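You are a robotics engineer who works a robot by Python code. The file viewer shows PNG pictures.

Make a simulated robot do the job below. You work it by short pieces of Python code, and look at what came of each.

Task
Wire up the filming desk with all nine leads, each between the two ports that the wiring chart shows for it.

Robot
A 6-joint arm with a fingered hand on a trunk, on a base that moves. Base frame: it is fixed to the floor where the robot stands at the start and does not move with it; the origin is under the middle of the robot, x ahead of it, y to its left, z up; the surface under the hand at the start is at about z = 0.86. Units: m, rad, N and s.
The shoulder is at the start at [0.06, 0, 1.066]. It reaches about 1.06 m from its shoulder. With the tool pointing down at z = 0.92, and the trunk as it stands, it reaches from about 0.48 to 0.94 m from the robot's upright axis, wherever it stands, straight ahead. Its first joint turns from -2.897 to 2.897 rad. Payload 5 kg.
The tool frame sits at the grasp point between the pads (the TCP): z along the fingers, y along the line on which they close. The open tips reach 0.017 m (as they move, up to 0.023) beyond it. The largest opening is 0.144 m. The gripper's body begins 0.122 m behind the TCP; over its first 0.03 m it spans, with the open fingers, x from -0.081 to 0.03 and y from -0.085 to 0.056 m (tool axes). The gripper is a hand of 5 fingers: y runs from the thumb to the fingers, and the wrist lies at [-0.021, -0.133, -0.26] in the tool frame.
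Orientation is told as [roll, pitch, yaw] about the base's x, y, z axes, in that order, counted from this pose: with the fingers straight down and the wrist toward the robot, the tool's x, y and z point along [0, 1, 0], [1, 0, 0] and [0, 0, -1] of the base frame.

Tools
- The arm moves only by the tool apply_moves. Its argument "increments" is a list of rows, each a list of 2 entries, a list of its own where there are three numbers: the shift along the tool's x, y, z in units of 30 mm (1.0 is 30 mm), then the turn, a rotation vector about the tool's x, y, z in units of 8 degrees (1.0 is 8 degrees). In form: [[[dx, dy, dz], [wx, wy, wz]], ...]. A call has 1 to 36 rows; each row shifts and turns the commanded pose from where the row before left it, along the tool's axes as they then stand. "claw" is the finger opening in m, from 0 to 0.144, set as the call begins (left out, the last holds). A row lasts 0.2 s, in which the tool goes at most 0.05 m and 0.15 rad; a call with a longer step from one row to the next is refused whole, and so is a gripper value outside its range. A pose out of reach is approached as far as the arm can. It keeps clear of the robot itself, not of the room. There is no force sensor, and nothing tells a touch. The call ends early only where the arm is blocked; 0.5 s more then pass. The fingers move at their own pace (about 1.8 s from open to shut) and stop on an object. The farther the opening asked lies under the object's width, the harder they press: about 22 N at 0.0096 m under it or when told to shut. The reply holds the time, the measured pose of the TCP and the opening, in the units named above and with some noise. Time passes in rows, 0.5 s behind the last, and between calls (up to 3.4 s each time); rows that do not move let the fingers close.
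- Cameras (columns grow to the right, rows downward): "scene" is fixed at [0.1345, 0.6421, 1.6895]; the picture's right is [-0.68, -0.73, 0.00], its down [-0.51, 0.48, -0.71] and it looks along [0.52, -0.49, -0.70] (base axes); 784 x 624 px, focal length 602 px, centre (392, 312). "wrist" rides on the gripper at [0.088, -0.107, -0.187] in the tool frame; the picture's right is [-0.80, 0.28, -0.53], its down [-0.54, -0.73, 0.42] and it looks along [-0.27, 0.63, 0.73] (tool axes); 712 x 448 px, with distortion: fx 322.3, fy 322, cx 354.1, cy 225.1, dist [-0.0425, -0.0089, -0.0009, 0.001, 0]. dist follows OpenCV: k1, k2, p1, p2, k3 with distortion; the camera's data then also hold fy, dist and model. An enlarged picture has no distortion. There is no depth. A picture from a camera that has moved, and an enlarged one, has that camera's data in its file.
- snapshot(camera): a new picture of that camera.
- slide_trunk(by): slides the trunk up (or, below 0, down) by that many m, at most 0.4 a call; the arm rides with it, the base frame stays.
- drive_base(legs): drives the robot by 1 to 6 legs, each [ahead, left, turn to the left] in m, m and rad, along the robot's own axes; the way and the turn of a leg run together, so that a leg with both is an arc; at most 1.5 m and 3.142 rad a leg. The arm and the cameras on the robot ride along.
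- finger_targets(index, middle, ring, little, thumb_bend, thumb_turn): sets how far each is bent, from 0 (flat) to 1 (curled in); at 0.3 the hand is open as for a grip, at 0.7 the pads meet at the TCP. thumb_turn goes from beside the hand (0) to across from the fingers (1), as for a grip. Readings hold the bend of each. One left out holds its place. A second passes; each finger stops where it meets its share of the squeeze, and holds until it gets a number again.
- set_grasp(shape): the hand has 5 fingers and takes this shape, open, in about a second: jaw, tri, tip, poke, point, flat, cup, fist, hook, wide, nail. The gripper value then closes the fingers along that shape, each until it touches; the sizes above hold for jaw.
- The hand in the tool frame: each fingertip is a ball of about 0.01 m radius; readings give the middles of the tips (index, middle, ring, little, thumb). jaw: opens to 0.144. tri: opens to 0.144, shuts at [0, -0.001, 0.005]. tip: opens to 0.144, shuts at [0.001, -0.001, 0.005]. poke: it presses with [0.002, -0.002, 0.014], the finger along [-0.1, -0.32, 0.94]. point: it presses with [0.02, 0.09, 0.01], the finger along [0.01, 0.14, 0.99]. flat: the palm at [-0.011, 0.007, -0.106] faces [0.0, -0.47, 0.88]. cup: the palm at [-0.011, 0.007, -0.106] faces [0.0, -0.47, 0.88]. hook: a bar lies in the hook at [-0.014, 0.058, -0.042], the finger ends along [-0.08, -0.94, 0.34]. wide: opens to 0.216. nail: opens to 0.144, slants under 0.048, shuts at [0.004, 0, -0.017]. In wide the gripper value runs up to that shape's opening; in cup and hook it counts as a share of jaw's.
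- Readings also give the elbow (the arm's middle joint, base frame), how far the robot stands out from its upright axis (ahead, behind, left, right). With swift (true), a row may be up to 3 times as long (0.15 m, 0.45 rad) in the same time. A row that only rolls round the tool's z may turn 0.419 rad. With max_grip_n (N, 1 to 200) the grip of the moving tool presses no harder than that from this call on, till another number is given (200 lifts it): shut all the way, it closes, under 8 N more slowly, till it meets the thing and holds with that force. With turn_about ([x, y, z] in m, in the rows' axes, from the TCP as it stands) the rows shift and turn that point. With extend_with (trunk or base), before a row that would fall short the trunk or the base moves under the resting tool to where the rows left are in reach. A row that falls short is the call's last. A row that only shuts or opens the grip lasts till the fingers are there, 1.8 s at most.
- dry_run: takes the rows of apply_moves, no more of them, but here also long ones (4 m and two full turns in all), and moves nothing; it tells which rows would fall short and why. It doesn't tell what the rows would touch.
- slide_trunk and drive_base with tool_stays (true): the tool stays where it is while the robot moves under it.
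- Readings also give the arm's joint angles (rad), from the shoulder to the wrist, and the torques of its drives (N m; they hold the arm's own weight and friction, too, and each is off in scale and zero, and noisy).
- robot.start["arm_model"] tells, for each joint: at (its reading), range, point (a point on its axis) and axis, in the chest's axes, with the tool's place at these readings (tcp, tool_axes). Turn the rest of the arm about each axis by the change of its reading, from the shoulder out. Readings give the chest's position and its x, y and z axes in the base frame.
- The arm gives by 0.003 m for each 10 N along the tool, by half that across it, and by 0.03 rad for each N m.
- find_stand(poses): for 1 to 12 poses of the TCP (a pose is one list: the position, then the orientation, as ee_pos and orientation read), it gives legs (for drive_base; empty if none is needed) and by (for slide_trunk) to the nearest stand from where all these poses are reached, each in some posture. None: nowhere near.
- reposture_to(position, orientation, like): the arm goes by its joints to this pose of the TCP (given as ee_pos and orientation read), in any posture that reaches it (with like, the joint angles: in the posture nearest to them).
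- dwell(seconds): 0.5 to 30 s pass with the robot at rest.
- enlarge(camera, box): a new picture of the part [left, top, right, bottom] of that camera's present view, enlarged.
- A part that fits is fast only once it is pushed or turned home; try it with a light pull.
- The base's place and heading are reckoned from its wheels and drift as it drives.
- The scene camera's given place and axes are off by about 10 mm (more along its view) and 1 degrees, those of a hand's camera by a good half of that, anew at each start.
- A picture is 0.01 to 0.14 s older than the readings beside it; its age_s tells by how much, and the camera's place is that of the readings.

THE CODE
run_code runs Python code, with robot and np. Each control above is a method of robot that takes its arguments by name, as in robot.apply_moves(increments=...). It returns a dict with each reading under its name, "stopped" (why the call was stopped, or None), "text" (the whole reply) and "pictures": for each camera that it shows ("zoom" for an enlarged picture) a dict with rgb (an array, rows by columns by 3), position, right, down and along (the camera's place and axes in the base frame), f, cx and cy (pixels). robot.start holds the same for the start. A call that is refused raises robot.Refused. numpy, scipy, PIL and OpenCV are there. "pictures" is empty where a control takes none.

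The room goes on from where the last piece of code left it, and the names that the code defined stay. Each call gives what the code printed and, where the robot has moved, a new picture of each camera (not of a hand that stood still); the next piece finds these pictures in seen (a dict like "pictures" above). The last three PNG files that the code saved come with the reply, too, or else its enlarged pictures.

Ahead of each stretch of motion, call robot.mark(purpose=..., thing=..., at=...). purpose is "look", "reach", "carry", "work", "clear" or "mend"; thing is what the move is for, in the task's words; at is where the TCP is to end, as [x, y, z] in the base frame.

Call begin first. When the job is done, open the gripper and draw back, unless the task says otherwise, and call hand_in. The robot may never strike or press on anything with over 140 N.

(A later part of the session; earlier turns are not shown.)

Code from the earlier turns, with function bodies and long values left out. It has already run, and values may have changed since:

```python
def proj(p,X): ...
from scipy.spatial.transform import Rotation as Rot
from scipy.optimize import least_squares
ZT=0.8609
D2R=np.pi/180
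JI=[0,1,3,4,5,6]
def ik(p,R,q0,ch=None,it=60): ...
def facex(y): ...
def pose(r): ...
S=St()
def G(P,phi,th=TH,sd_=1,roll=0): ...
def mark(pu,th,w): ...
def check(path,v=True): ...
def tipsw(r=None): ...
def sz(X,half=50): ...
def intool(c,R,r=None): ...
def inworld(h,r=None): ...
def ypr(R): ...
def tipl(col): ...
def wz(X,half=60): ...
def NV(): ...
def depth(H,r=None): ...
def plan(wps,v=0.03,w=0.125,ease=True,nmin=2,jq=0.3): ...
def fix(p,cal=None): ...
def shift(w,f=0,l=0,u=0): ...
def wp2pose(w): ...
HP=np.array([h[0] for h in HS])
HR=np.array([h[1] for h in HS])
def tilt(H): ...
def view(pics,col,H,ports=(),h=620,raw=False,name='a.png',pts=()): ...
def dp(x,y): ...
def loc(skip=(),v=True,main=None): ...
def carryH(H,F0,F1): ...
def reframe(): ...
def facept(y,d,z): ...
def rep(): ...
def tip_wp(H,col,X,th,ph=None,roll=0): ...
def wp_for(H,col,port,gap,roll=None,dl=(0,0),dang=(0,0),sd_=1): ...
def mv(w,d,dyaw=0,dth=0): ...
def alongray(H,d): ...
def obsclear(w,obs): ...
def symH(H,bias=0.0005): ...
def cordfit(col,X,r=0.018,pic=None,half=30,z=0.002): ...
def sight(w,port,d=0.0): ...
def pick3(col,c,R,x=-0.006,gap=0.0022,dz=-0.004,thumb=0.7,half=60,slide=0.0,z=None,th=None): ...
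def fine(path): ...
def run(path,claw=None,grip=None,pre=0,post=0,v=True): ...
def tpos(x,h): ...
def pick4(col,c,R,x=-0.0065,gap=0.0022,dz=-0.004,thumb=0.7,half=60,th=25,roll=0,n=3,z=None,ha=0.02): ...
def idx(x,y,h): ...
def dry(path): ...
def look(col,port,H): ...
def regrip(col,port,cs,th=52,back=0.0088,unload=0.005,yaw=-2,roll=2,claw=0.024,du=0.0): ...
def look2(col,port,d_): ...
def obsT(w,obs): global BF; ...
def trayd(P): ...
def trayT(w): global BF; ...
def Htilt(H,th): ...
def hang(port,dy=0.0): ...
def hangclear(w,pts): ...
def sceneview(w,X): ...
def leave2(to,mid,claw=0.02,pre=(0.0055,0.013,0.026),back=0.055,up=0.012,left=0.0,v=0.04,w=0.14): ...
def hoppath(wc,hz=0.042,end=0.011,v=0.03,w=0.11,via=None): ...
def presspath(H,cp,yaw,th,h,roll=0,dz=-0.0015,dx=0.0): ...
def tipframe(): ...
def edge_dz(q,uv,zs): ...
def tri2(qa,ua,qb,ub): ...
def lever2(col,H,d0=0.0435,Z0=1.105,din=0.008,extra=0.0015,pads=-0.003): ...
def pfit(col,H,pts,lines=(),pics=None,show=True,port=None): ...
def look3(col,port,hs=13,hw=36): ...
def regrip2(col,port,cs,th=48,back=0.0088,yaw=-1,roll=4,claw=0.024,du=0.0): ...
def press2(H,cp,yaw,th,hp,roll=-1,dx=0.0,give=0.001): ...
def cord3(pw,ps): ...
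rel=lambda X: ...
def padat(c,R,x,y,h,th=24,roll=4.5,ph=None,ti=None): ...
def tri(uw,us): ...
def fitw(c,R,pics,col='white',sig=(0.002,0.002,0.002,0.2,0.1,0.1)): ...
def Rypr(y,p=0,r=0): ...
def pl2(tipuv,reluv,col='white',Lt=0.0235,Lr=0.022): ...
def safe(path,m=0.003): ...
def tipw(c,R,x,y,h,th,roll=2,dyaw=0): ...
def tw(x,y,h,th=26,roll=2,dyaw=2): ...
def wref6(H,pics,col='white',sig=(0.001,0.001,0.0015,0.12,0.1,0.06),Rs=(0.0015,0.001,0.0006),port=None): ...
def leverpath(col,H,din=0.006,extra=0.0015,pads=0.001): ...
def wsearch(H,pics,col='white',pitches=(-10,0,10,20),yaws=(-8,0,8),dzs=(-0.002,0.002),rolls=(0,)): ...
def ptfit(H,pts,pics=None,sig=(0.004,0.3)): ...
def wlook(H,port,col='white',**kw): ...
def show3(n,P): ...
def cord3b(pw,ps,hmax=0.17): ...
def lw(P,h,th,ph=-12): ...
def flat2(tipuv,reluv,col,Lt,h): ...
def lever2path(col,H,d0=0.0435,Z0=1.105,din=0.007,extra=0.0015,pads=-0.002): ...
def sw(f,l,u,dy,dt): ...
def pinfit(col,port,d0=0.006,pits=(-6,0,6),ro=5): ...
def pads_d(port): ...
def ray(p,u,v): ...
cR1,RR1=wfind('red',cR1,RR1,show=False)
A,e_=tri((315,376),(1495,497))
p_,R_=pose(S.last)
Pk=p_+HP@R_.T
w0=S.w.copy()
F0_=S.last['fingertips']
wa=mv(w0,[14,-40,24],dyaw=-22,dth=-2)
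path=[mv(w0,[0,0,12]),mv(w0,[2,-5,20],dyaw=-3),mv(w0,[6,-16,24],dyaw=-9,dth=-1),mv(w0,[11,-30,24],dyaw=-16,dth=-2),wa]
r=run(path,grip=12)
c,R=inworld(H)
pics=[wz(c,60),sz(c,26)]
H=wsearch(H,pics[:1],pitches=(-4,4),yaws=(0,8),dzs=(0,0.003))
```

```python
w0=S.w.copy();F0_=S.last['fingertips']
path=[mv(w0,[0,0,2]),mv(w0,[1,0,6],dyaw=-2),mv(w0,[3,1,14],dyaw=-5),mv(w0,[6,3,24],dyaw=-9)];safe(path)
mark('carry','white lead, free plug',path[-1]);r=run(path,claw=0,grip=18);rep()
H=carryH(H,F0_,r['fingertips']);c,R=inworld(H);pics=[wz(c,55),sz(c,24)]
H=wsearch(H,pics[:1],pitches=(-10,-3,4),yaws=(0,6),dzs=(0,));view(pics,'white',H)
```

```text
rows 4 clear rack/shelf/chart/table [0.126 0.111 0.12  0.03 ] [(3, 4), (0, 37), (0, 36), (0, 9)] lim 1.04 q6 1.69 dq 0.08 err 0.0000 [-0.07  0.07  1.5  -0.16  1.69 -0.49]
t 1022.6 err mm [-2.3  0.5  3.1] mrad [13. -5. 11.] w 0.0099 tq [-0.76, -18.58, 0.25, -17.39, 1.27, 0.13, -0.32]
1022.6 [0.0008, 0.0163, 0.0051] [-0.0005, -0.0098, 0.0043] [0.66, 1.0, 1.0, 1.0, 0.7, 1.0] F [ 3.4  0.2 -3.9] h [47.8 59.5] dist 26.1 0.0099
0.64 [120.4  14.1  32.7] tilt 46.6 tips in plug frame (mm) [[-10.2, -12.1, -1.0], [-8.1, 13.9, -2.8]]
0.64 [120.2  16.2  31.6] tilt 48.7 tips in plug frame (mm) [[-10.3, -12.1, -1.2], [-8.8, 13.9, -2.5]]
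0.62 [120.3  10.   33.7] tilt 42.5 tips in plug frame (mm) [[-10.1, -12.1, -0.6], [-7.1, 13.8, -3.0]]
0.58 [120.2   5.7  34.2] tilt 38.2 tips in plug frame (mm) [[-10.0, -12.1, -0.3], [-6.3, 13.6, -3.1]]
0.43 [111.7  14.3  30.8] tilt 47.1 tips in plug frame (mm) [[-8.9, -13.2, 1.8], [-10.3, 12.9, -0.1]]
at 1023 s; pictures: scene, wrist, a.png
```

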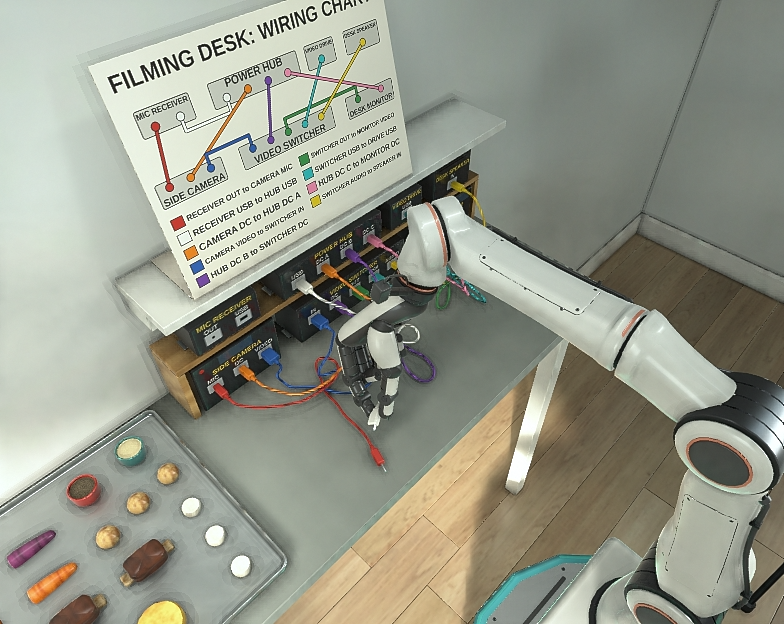

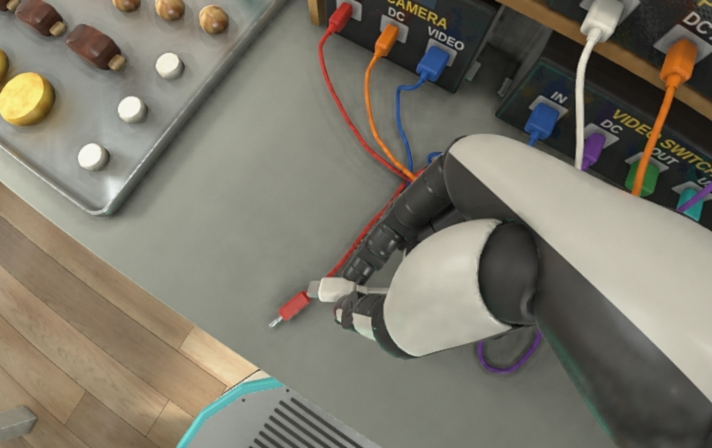

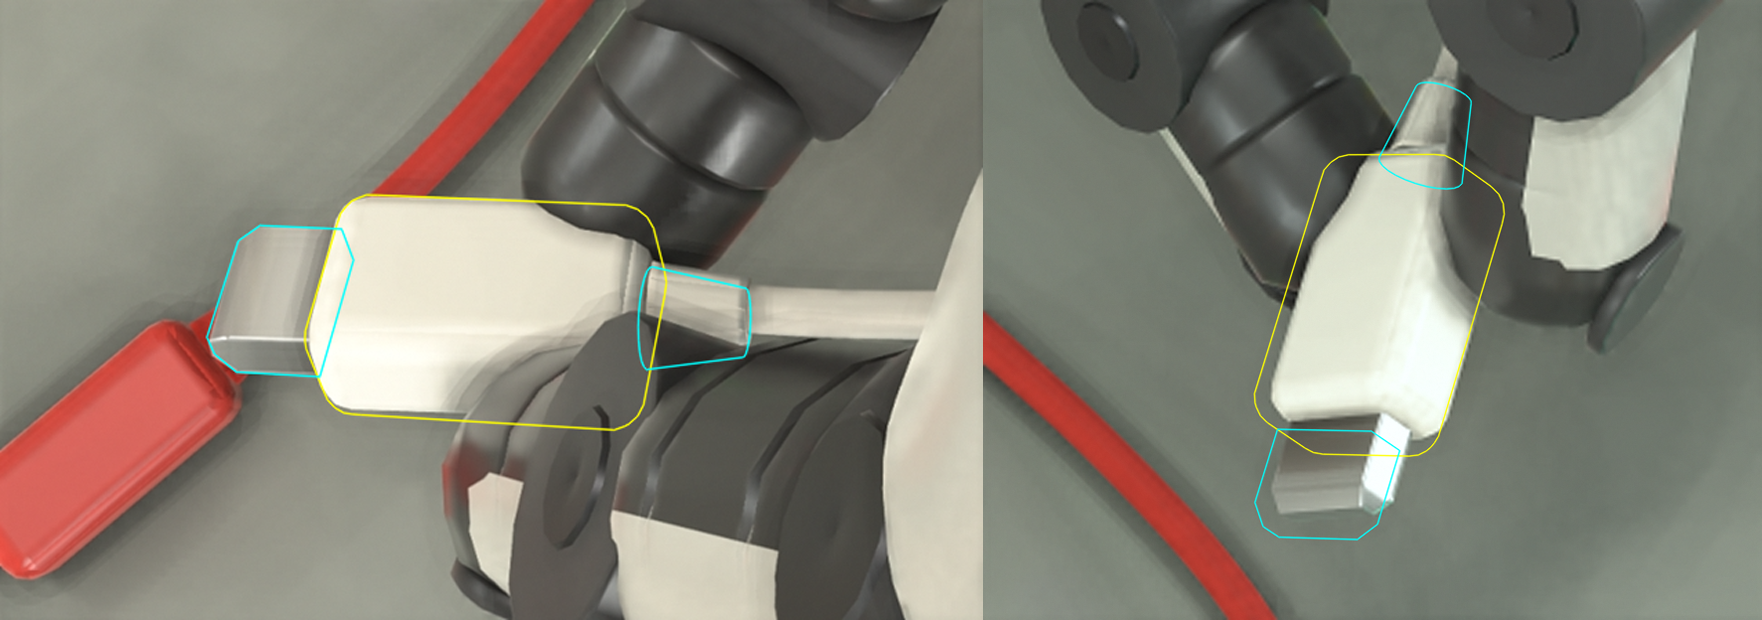

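```python
c,R=pl2(((227,296),(1335,495)),((746,313),(1443,90)))
R=R@Rot.from_euler('x',32*D2R).as_matrix()
c,R=fitw(c,R,S.pics,sig=(0.0007,0.0007,0.0007,0.15,0.04,0.04));H=intool(c,R);print(c,'h %.1f'%(1000*(c[2]-ZT)),ypr(R),tilt(H));depth(H);view(S.pics,'white',H)
reframe();print(S.w,tilt(H))
```

```text
c [0.5165 0.3117 0.9166] h 55.4 [122.5   7.7   0. ] len 43.7 e 1.2 0.4
fit d [-0.1 -0.3 -0.3] [-6.6  0.7 -1.2] +- [0.1 0.3 0.4] [4.2 1.4 1.1] n [45, 76, 24, 55] rms 0.15
[0.5167 0.3117 0.9162] h 54.9 [121.8   8.9  25.3] 41.32065604351399
tips in plug frame (mm) [[-9.9, -12.4, -3.9], [-6.1, 13.4, -2.3]]
[  0.5218   0.303    0.9118 106.9765  24.8262   1.      27.0356] 39.821070029300884
at 1023 s; pictures: a.png
```

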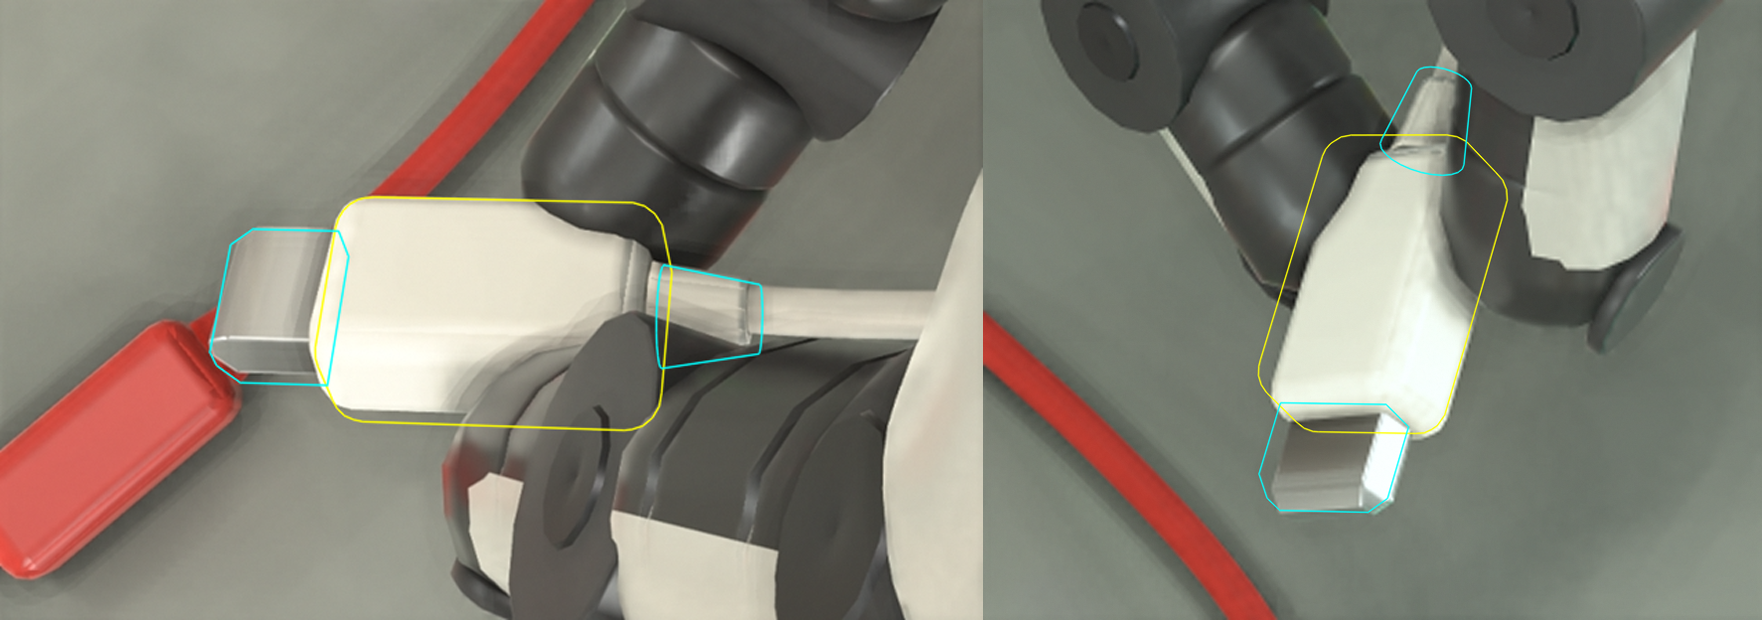

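```python
c,R=inworld(H);X=c+R[:,0]*0.006;pics=[wz(X,40),sz(X,17)];view(pics,'white',H,raw=True)
```

```text
at 1023 s; pictures: a.png
```

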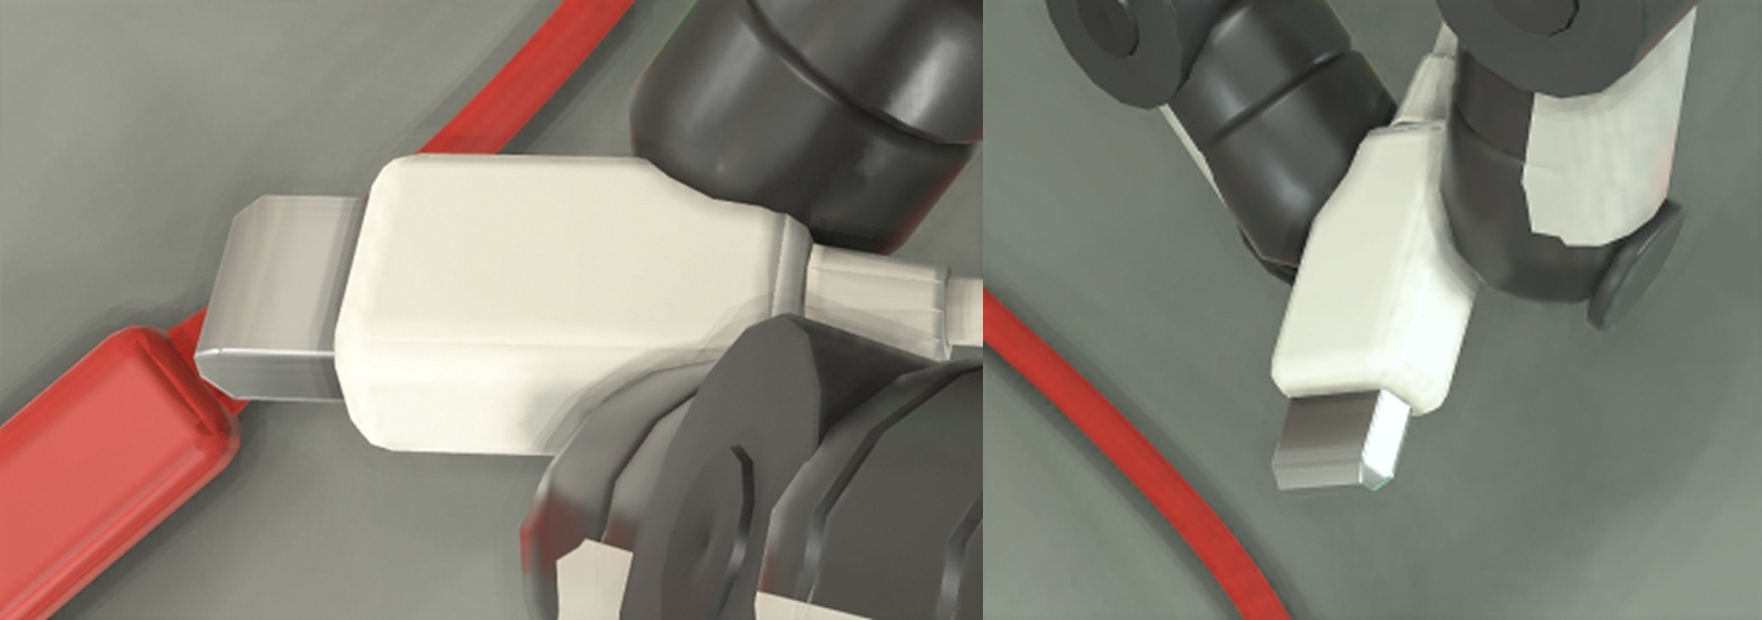

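```python
def ptfit2(H,pts,pics=None,sig=(0.004,0.3),so_=0.0015):
    "as ptfit, with a free small offset of the scene view"
    pics=pics or S.pics;c0,Ra=inworld(H);Pp=[(dp(*uv)[0],fix(pics[dp(*uv)[0]]),np.array(x)/1000,np.array(dp(*uv)[1])) for x,uv in pts]
    def ap(x): return c0+x[:3],Ra@Rot.from_rotvec(x[3:6]).as_matrix()
    def res(x):
        c,R=ap(x);o=[]
        for i,q,a,uv in Pp: X=c+R@a+i*x[6:];o+=list((proj(q,X)-uv)/q['f']*np.linalg.norm(X-q['position'])*1000/0.2)
        pn=(tipsw()[[0,4]].mean(0)-c)@R
        return np.r_[o,x[:3]/sig[0],x[3:6]/sig[1],(pn[1]-0.0005)/0.0008,x[6:]/so_]
    so=least_squares(res,np.zeros(9),x_scale=[1e-3]*3+[0.03]*3+[1e-3]*3);c,R=ap(so.x);print('res',so.fun[:2*len(Pp)].round(1),'off',(1000*so.x[6:]).round(1));H=intool(c,R)
    print(c,'h %.1f'%(1000*(c[2]-ZT)),ypr(R),'tilt %.1f'%tilt(H));depth(H);return H
H=ptfit2(H,[((22,6,2.25),(219,349)),((22,-6,2.25),(260,196)),((22,6,-2.25),(232,399)),((-22,0,0),(945,311)),((22,6,2.25),(1362,457)),((22,-6,2.25),(1273,462)),((22,6,-2.25),(1393,475)),((14,6,2.25),(1381,391)),((14,6,-2.25),(1410,406)),((-22,0,0),(1440,62))])
view(S.pics,'white',H)
for th in(tilt(H),50,54,58):
    Ht=Htilt(H,th) if th!=tilt(H) else H
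    w=wp_for(Ht,'white','rec_usb',-0.012);print(round(th),w.round(3),sight(w,'rec_usb')[0],end=' ');check([w])
```

```text
res [-1.2  1.3 -0.7  0.4 -0.3  0.   2.4 -1.2 -0.6  1.5 -2.1  2.8 -1.2  2.7  0.5 -4.   0.9 -1.3  2.4 -1.4] off [ 0.9 -2.5 -0.4]
[0.5172 0.3124 0.9125] h 51.3 [122.5  10.7  36.1] tilt 41.8
tips in plug frame (mm) [[-10.7, -10.2, 0.6], [-7.1, 15.5, -2.6]]
42 [ 0.724  0.378  1.007 -5.573 42.744  1.    -7.027] -0.014 rows 1 clear rack/shelf/chart/table [0.006 0.012 0.029 0.143] [(0, 1), (0, 7), (0, 7), (0, 14)] lim 0.57 q6 2.29 dq 2.07 err 0.0000 [-0.7   0.67  0.69 -1.9   2.29  1.56]
50 [ 0.724  0.378  1.007 -5.573 50.984  1.    -7.027] 0.003 rows 1 clear rack/shelf/chart/table [0.006 0.028 0.045 0.131] [(0, 1), (0, 7), (0, 7), (0, 14)] lim 0.76 q6 2.10 dq 2.40 err 0.0000 [-0.72  0.55  0.96 -1.84  2.1   1.89]
54 [ 0.724  0.378  1.007 -5.573 54.984  1.    -7.027] 0.011 rows 1 clear rack/shelf/chart/table [0.006 0.035 0.053 0.125] [(0, 1), (0, 7), (0, 7), (0, 14)] lim 0.83 q6 2.03 dq 2.53 err 0.0000 [-0.73  0.51  1.05 -1.85  2.03  2.02]
58 [ 0.724  0.378  1.007 -5.573 58.984  1.    -7.027] 0.021 rows 1 clear rack/shelf/chart/table [0.006 0.042 0.06  0.119] [(0, 1), (0, 7), (0, 7), (0, 14)] lim 0.86 q6 1.98 dq 2.66 err 0.0000 [-0.74  0.48  1.14 -1.86  1.98  2.14]
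at 1023 s; pictures: a.png
```

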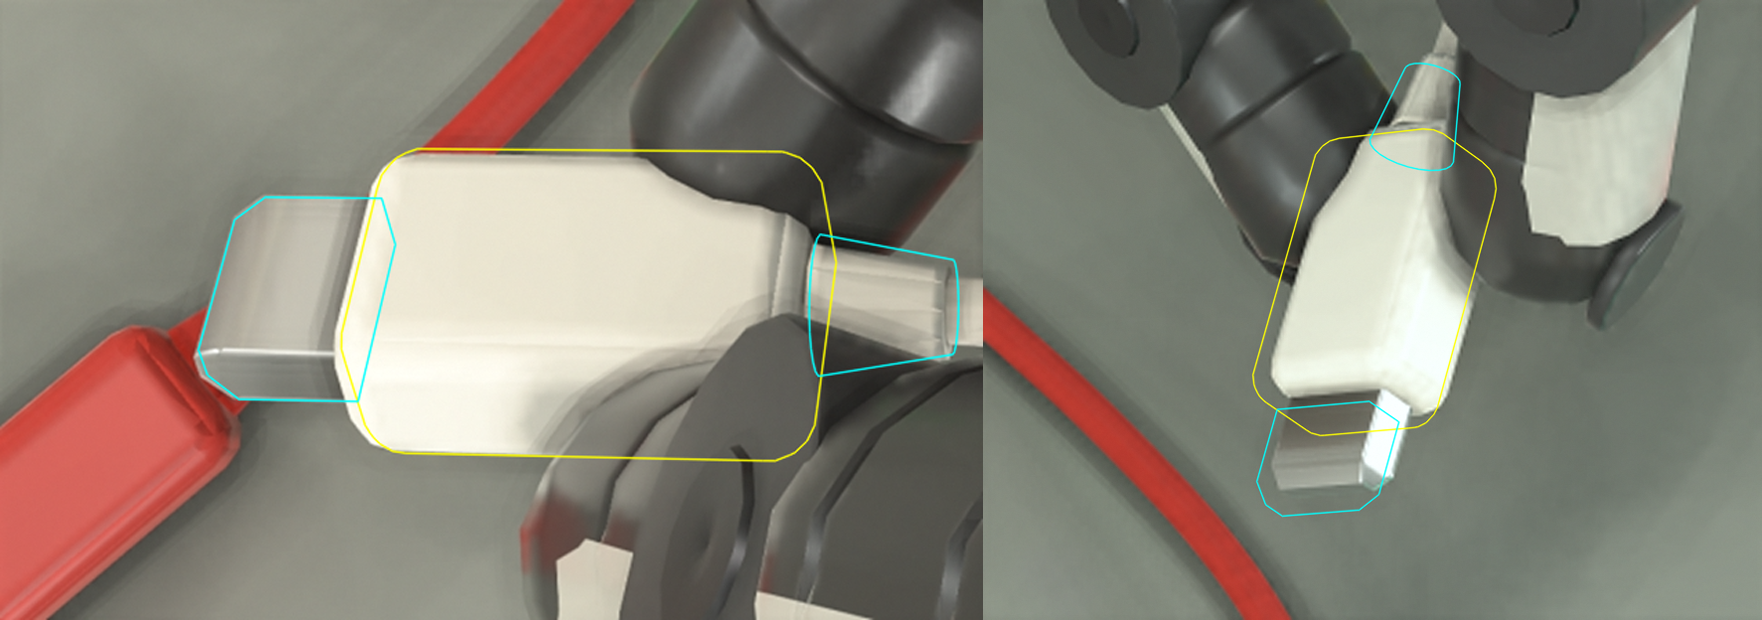

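```python
wl=tip_wp(H,'white',facept(0.368,0.0435+0.016,1.105-0.011),58,roll=-2);print(wl)
path=plan([G([0.535,0.325,0.965],75,30,1,16),G([0.585,0.358,1.04],25,44,1,4),wl],v=0.035,w=0.125);safe(path,0.005);assert dry(path)
check([wl,shift(wl,0.024,0,0.018)])
q=np.array(S.last['joint angles']);ch=np.array(S.last['chest position'])
for a in path[::3]+[path[-1]]:
    p,R=wp2pose(a);q,e_=ik(p,R,q,ch);print(a.round(3),q[JI].round(2))
```

```text
[ 0.6544  0.3694  1.0843 -6.4019 58.      1.     -2.    ]
rows 20 clear rack/shelf/chart/table [0.077 0.037 0.054 0.047] [(19, 1), (19, 1), (19, 1), (0, 2)] lim 0.71 q6 1.17 dq 0.22 err 0.0000 [-0.8   0.32  1.13 -1.9   2.15  1.97]
dry: every row is in reach
rows 2 clear rack/shelf/chart/table [0.06  0.01  0.024 0.197] [(1, 1), (1, 1), (1, 1), (0, 13)] lim 0.70 q6 2.15 dq 2.49 err 0.0000 [-0.77  0.4   0.98 -1.91  2.16  1.89]
[  0.522   0.305   0.917 103.928  25.193   1.     25.865] [-0.07  0.04  1.53 -0.14  1.65 -0.43]
[ 0.529  0.318  0.948 85.63  27.984  1.    19.295] [-0.11 -0.14  1.67 -0.1   1.4   0.02]
[ 0.54   0.33   0.977 67.132 31.691  1.    13.82 ] [-0.24 -0.27  1.76 -0.28  1.21  0.59]
[ 0.556  0.344  1.005 48.556 36.483  1.     9.188] [-0.45 -0.3   1.77 -0.7   1.2   1.25]
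[ 0.578  0.356  1.033 29.927 42.302  1.     5.045] [-0.66 -0.21  1.68 -1.16  1.43  1.75]
[ 0.61   0.364  1.06  11.353 49.435  1.     1.238] [-0.78  0.01  1.48 -1.54  1.78  1.99]
[ 0.65   0.369  1.082 -4.872 57.215  1.    -1.737] [-0.8   0.29  1.17 -1.87  2.12  1.99]
[ 0.654  0.369  1.084 -6.402 58.     1.    -2.   ] [-0.8   0.32  1.13 -1.9   2.15  1.97]
at 1023 s; pictures: scene, wrist
```

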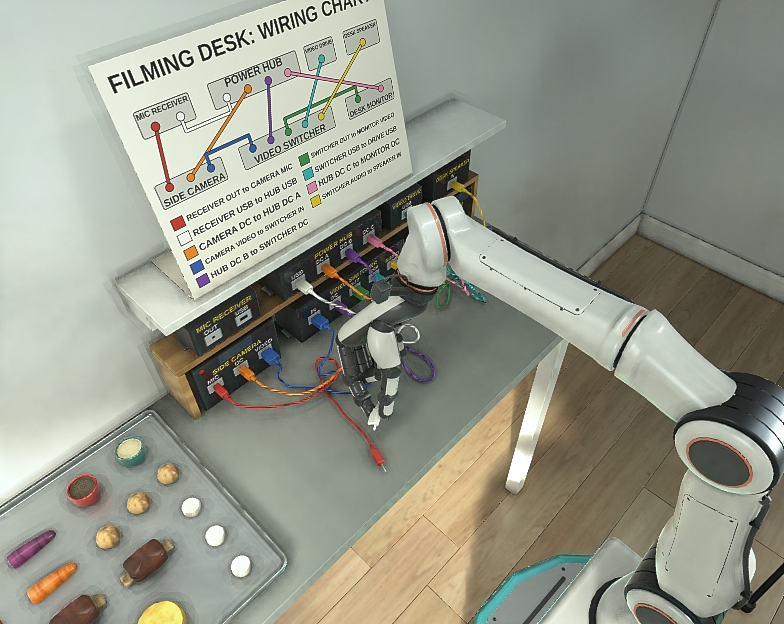

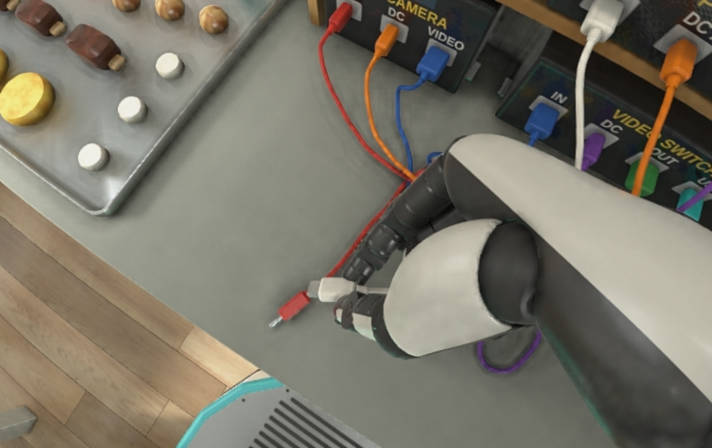

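```python
mark('carry','white lead, free plug',wl);F0_=S.last['fingertips'];r=run(path,grip=20);print(r['stopped']);rep()
loc();H=carryH(H,F0_,r['fingertips']);c,R=inworld(H);pics=[wz(c,50),sz(c,30)]
H=wsearch(H,pics[:1],pitches=(-6,0,6),yaws=(-4,2),dzs=(0,),rolls=(0,));view(pics,'white',H)
```

```text
t 1027.1 err mm [-3.1  0.1  4.2] mrad [14. -4.  8.] w 0.0088 tq [0.03, -22.83, 0.88, -16.32, -3.48, -1.86, -0.34]
None
1027.1 [0.0014, 0.0175, 0.0051] [-0.0019, -0.0096, 0.0038] [0.65, 1.0, 1.0, 1.0, 0.7, 1.0] F [10.6 -2.7 10.8] h [228. 226.] dist 27.3 0.0088
loc d [-0.1 -1.1  1.2] [ 1. -1. -8.] +- [1.  0.9 1.3] {'rec_out': 0.06, 'rec_usb': 0.06}
0.65 [ -1.7 -19.5   6.6] tilt 38.6 tips in plug frame (mm) [[-8.9, -12.7, 0.1], [-8.8, 14.2, -5.1]]
0.26 [  5.6 -18.7  -0.2] tilt 38.9 tips in plug frame (mm) [[-11.4, -13.9, 1.3], [-8.0, 13.1, -1.8]]
0.25 [  2.6 -14.5   0.5] tilt 43.4 tips in plug frame (mm) [[-11.5, -14.0, 1.0], [-9.2, 13.1, -1.8]]
0.25 [  2.1 -17.7   0.2] tilt 40.2 tips in plug frame (mm) [[-10.9, -14.1, 1.2], [-9.0, 13.1, -1.5]]
0.25 [  6.2 -21.2   0.3] tilt 36.4 tips in plug frame (mm) [[-11.4, -13.7, 1.8], [-7.8, 13.1, -1.7]]
at 1027 s; pictures: scene, wrist, a.png
```

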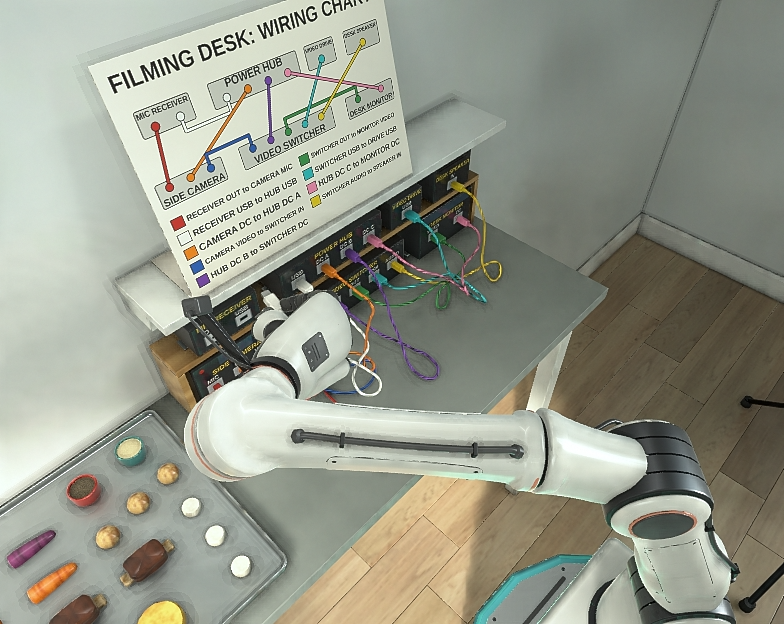

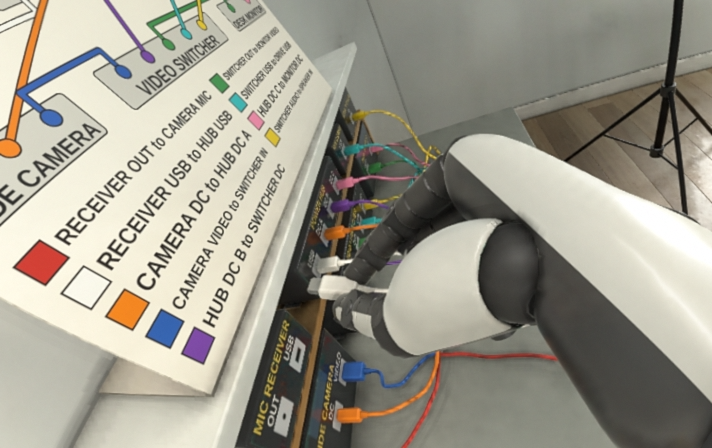

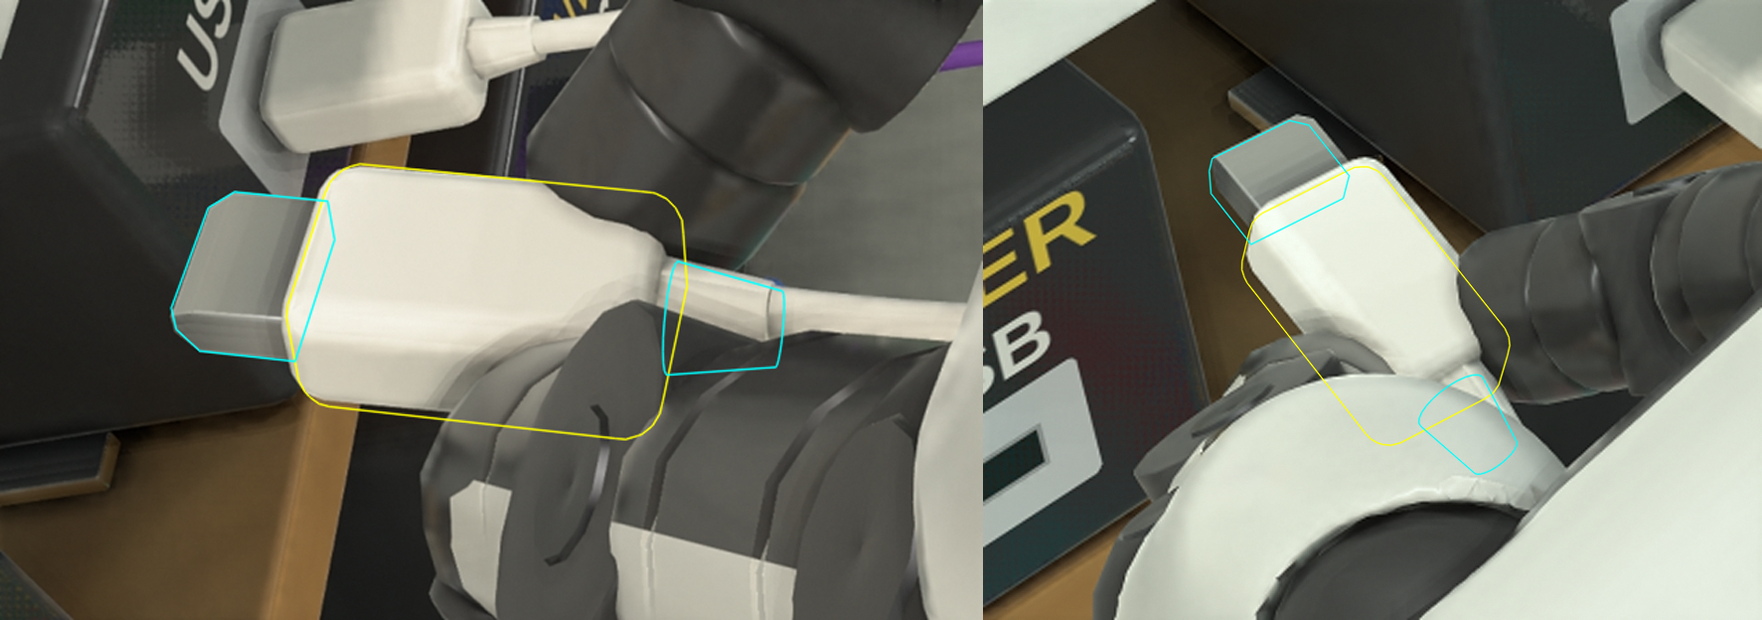

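```python
H=ptfit2(H,[((22,6,2.25),(190,314)),((22,-6,2.25),(234,192)),((22,6,-2.25),(200,351)),((-22,0,0),(772,313)),((22,6,2.25),(1224,166)),((22,-6,2.25),(1313,118)),((22,6,-2.25),(1212,192)),((14,6,2.25),(1256,207))],so_=0.0008)
view(S.pics,'white',H);c,R=inworld(H);t_=c+R@tipl('white');print('tip',t_,'to face',facex(t_[1])-t_[0],'pads',tipsw()[[0,4]].mean(0))
path=lever2path('white',H,din=0.006,pads=-0.002,extra=0.0005);check(path)
```

```text
res [-1.5 -0.3  0.9  0.5  0.4  0.2  0.  -0.6 -3.4 -2.1  0.2  1.   1.9 -2.2  1.3  3.5] off [ 0.4 -0.3  0.4]
[0.6581 0.3663 1.0952] h 233.9 [ -3.8 -13.1   6.6] tilt 45.0
tips in plug frame (mm) [[-8.4, -12.8, -1.5], [-9.0, 14.0, -6.5]]
tip [0.681  0.3648 1.1005] to face 0.06419130693094044 pads [0.6506 0.3679 1.0894]
in 26.6 back 2.8 up 11.9
rows 8 clear rack/shelf/chart/table [0.051 0.011 0.028 0.196] [(2, 1), (7, 1), (7, 1), (0, 13)] lim 0.72 q6 2.12 dq 0.05 err 0.0000 [-0.77  0.39  1.01 -1.9   2.15  1.91]
at 1027 s; pictures: a.png
```

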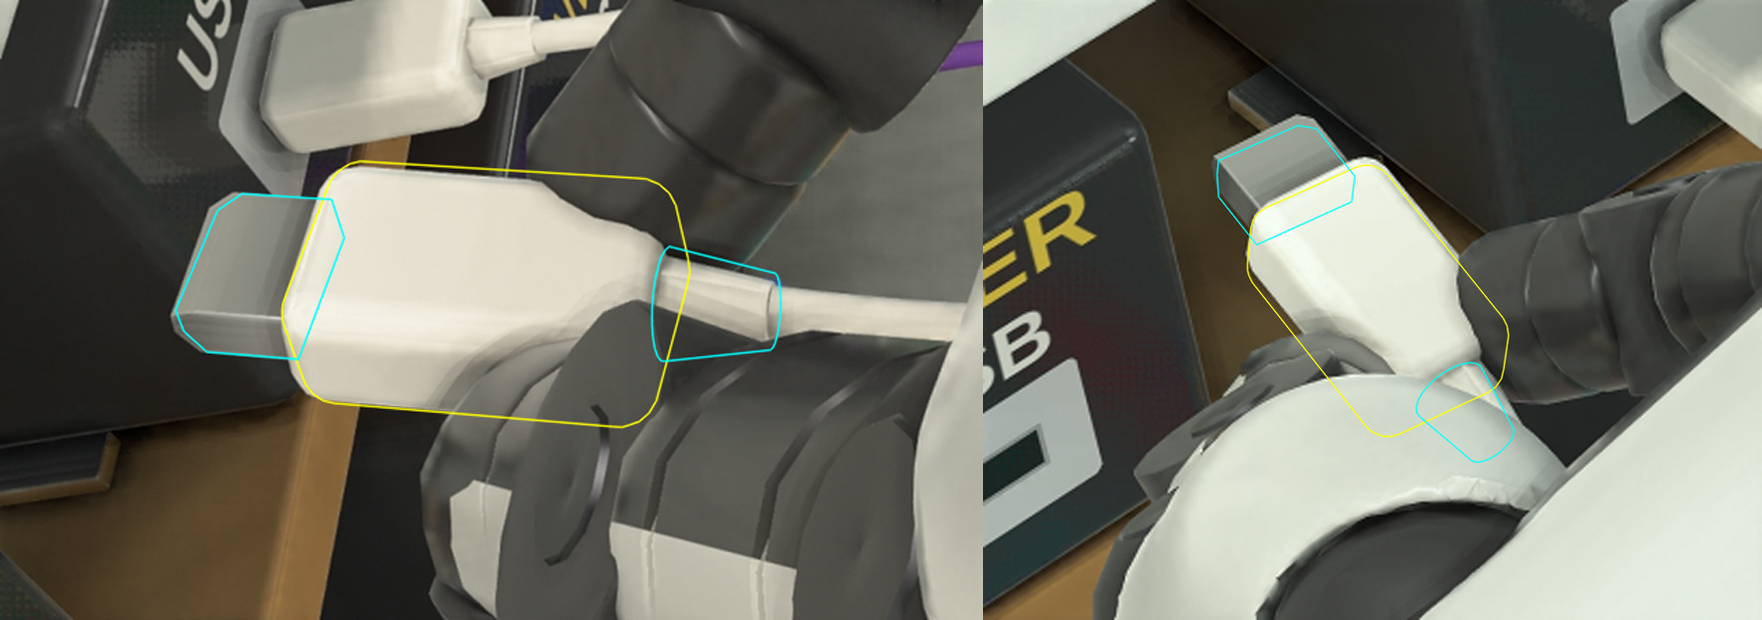

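```python
path=lever2path('white',H,din=0.006,pads=-0.0035,extra=0.0005)
path[0][2]-=0.003;path[1][2]-=0.0035;path[2][2]-=0.005;path[3][2]-=0.002
safe(path);mark('work','white lead, free plug',path[-1]);S.h0=S.last;F0_=S.last['fingertips'];r=run(path,grip=13);rep()
loc();H=Htilt(carryH(H,F0_,r['fingertips']),55);c,R=inworld(H);pics=[wz(c,50),sz(c,26)];view(pics,'white',H)
```

```text
in 26.6 back 2.8 up 10.4
rows 8 clear rack/shelf/chart/table [0.05  0.011 0.029 0.193] [(2, 1), (7, 1), (7, 1), (1, 13)] lim 0.72 q6 2.12 dq 0.05 err 0.0000 [-0.77  0.39  1.02 -1.9   2.14  1.92]
t 1028.8 err mm [-3.3 -2.   3.2] mrad [12. -2. 12.] w 0.0103 tq [-0.09, -24.57, 0.89, -16.98, -4.13, -2.1, -0.22]
1028.8 [0.0014, 0.0175, 0.0051] [-0.0019, -0.0096, 0.0038] [0.65, 1.0, 1.0, 1.0, 0.7, 1.0] F [-0.8 -0.3  2.4] h [237.4 235.4] dist 27.3 0.0103
loc d [-0.4  0.   2.8] [-1. -1. -2.] +- [1.  0.8 1.5] {'rec_out': 0.09, 'rec_usb': 0.1}
at 1029 s; pictures: scene, wrist, a.png
```

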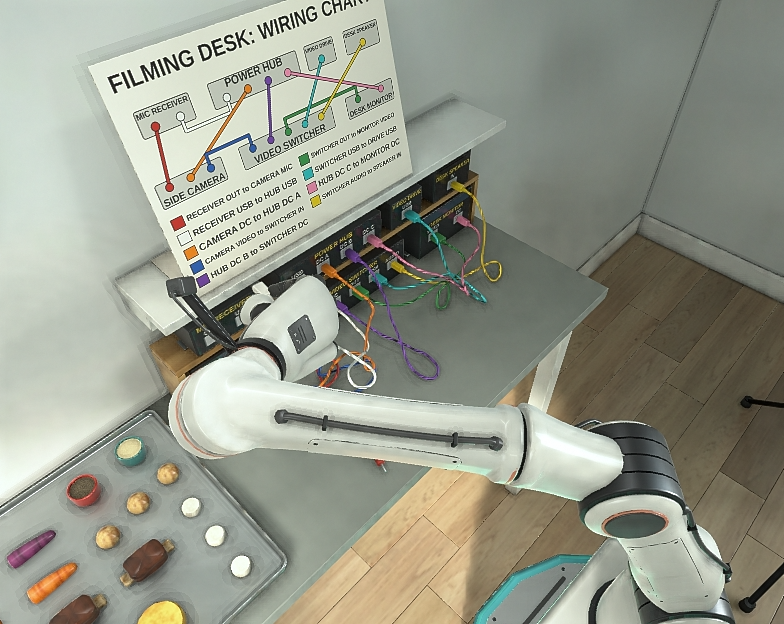

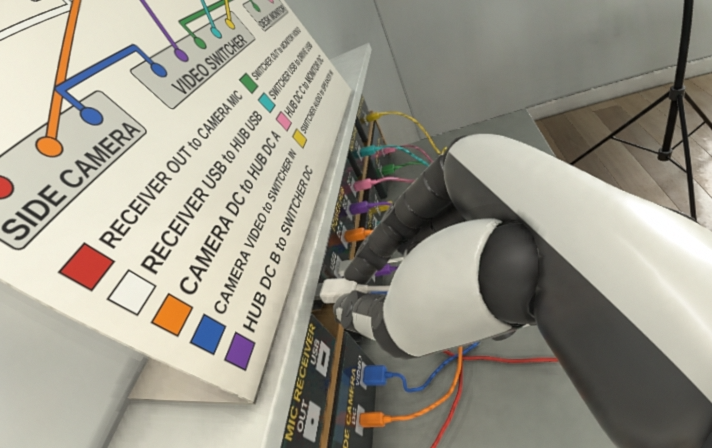

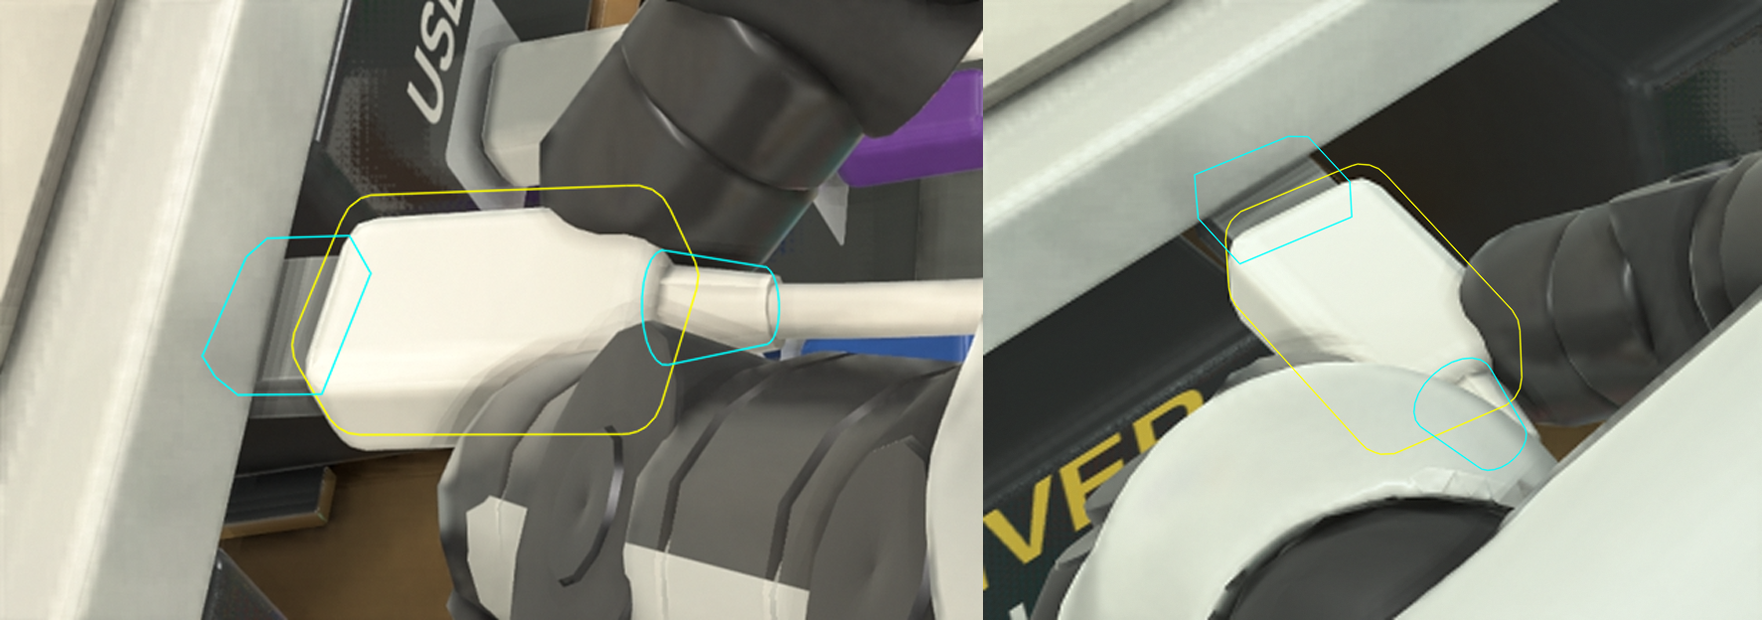

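```python
reframe();Hs_=Htilt(H,57);ws=wp_for(Hs_,'white','rec_usb',0.016);print(ws,sight(ws,'rec_usb'));w0=S.w.copy();F0_=S.last['fingertips']
path=[shift(w0,-0.002,0,-0.003),shift(w0,-0.006,0,-0.012)];S.w=path[-1]
try: path+=plan([shift(w0,-0.004,0.003,-0.04),shift(ws,-0.004,0,0.015),ws],v=0.022)
finally: S.w=w0
safe(path);assert dry(path);mark('carry','white lead, plug to RECEIVER USB',ws);r=run(path,grip=28);rep()
loc(main='rec_usb');H=carryH(Hs_,F0_,r['fingertips']);c,R=inworld(H);pics=[wz(c+0.010*NV(),48),sz(c+0.010*NV(),22)];view(pics,'white',H,['rec_usb'],name='b.png');view(pics,'white',H,raw=True)
```

```text
[  0.6965   0.3747   1.0041   3.747   56.759    1.     -10.445 ] (0.043, array([-0.152,  0.139,  0.16 ]))
rows 8 clear rack/shelf/chart/table [0.036 0.015 0.034 0.118] [(7, 0), (0, 1), (0, 1), (7, 14)] lim 0.72 q6 1.84 dq 0.11 err 0.0000 [-0.76  0.32  1.36 -1.79  1.84  2.21]
dry: every row is in reach
t 1031.6 err mm [-3.5 -0.3  6. ] mrad [15. -2.  8.] w 0.0096 tq [-0.24, -23.33, 0.46, -17.09, -3.71, -1.23, -0.34]
1031.6 [0.0014, 0.0175, 0.0051] [-0.0024, -0.008, 0.0043] [0.65, 1.0, 1.0, 1.0, 0.7, 1.0] F [-3.4 -0.9  1.5] h [151.1 146. ] dist 25.8 0.0096
loc d [ 0.9 -1.7  0.6] [ 3.  0. -3.] +- [0.3 0.2 0.3] {'rec_out': 0.02, 'rec_usb': 0.0, 'cam_dc': 0.01, 'hub_usb': 0.02}
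at 1032 s; pictures: scene, wrist, b.png, a.png
```

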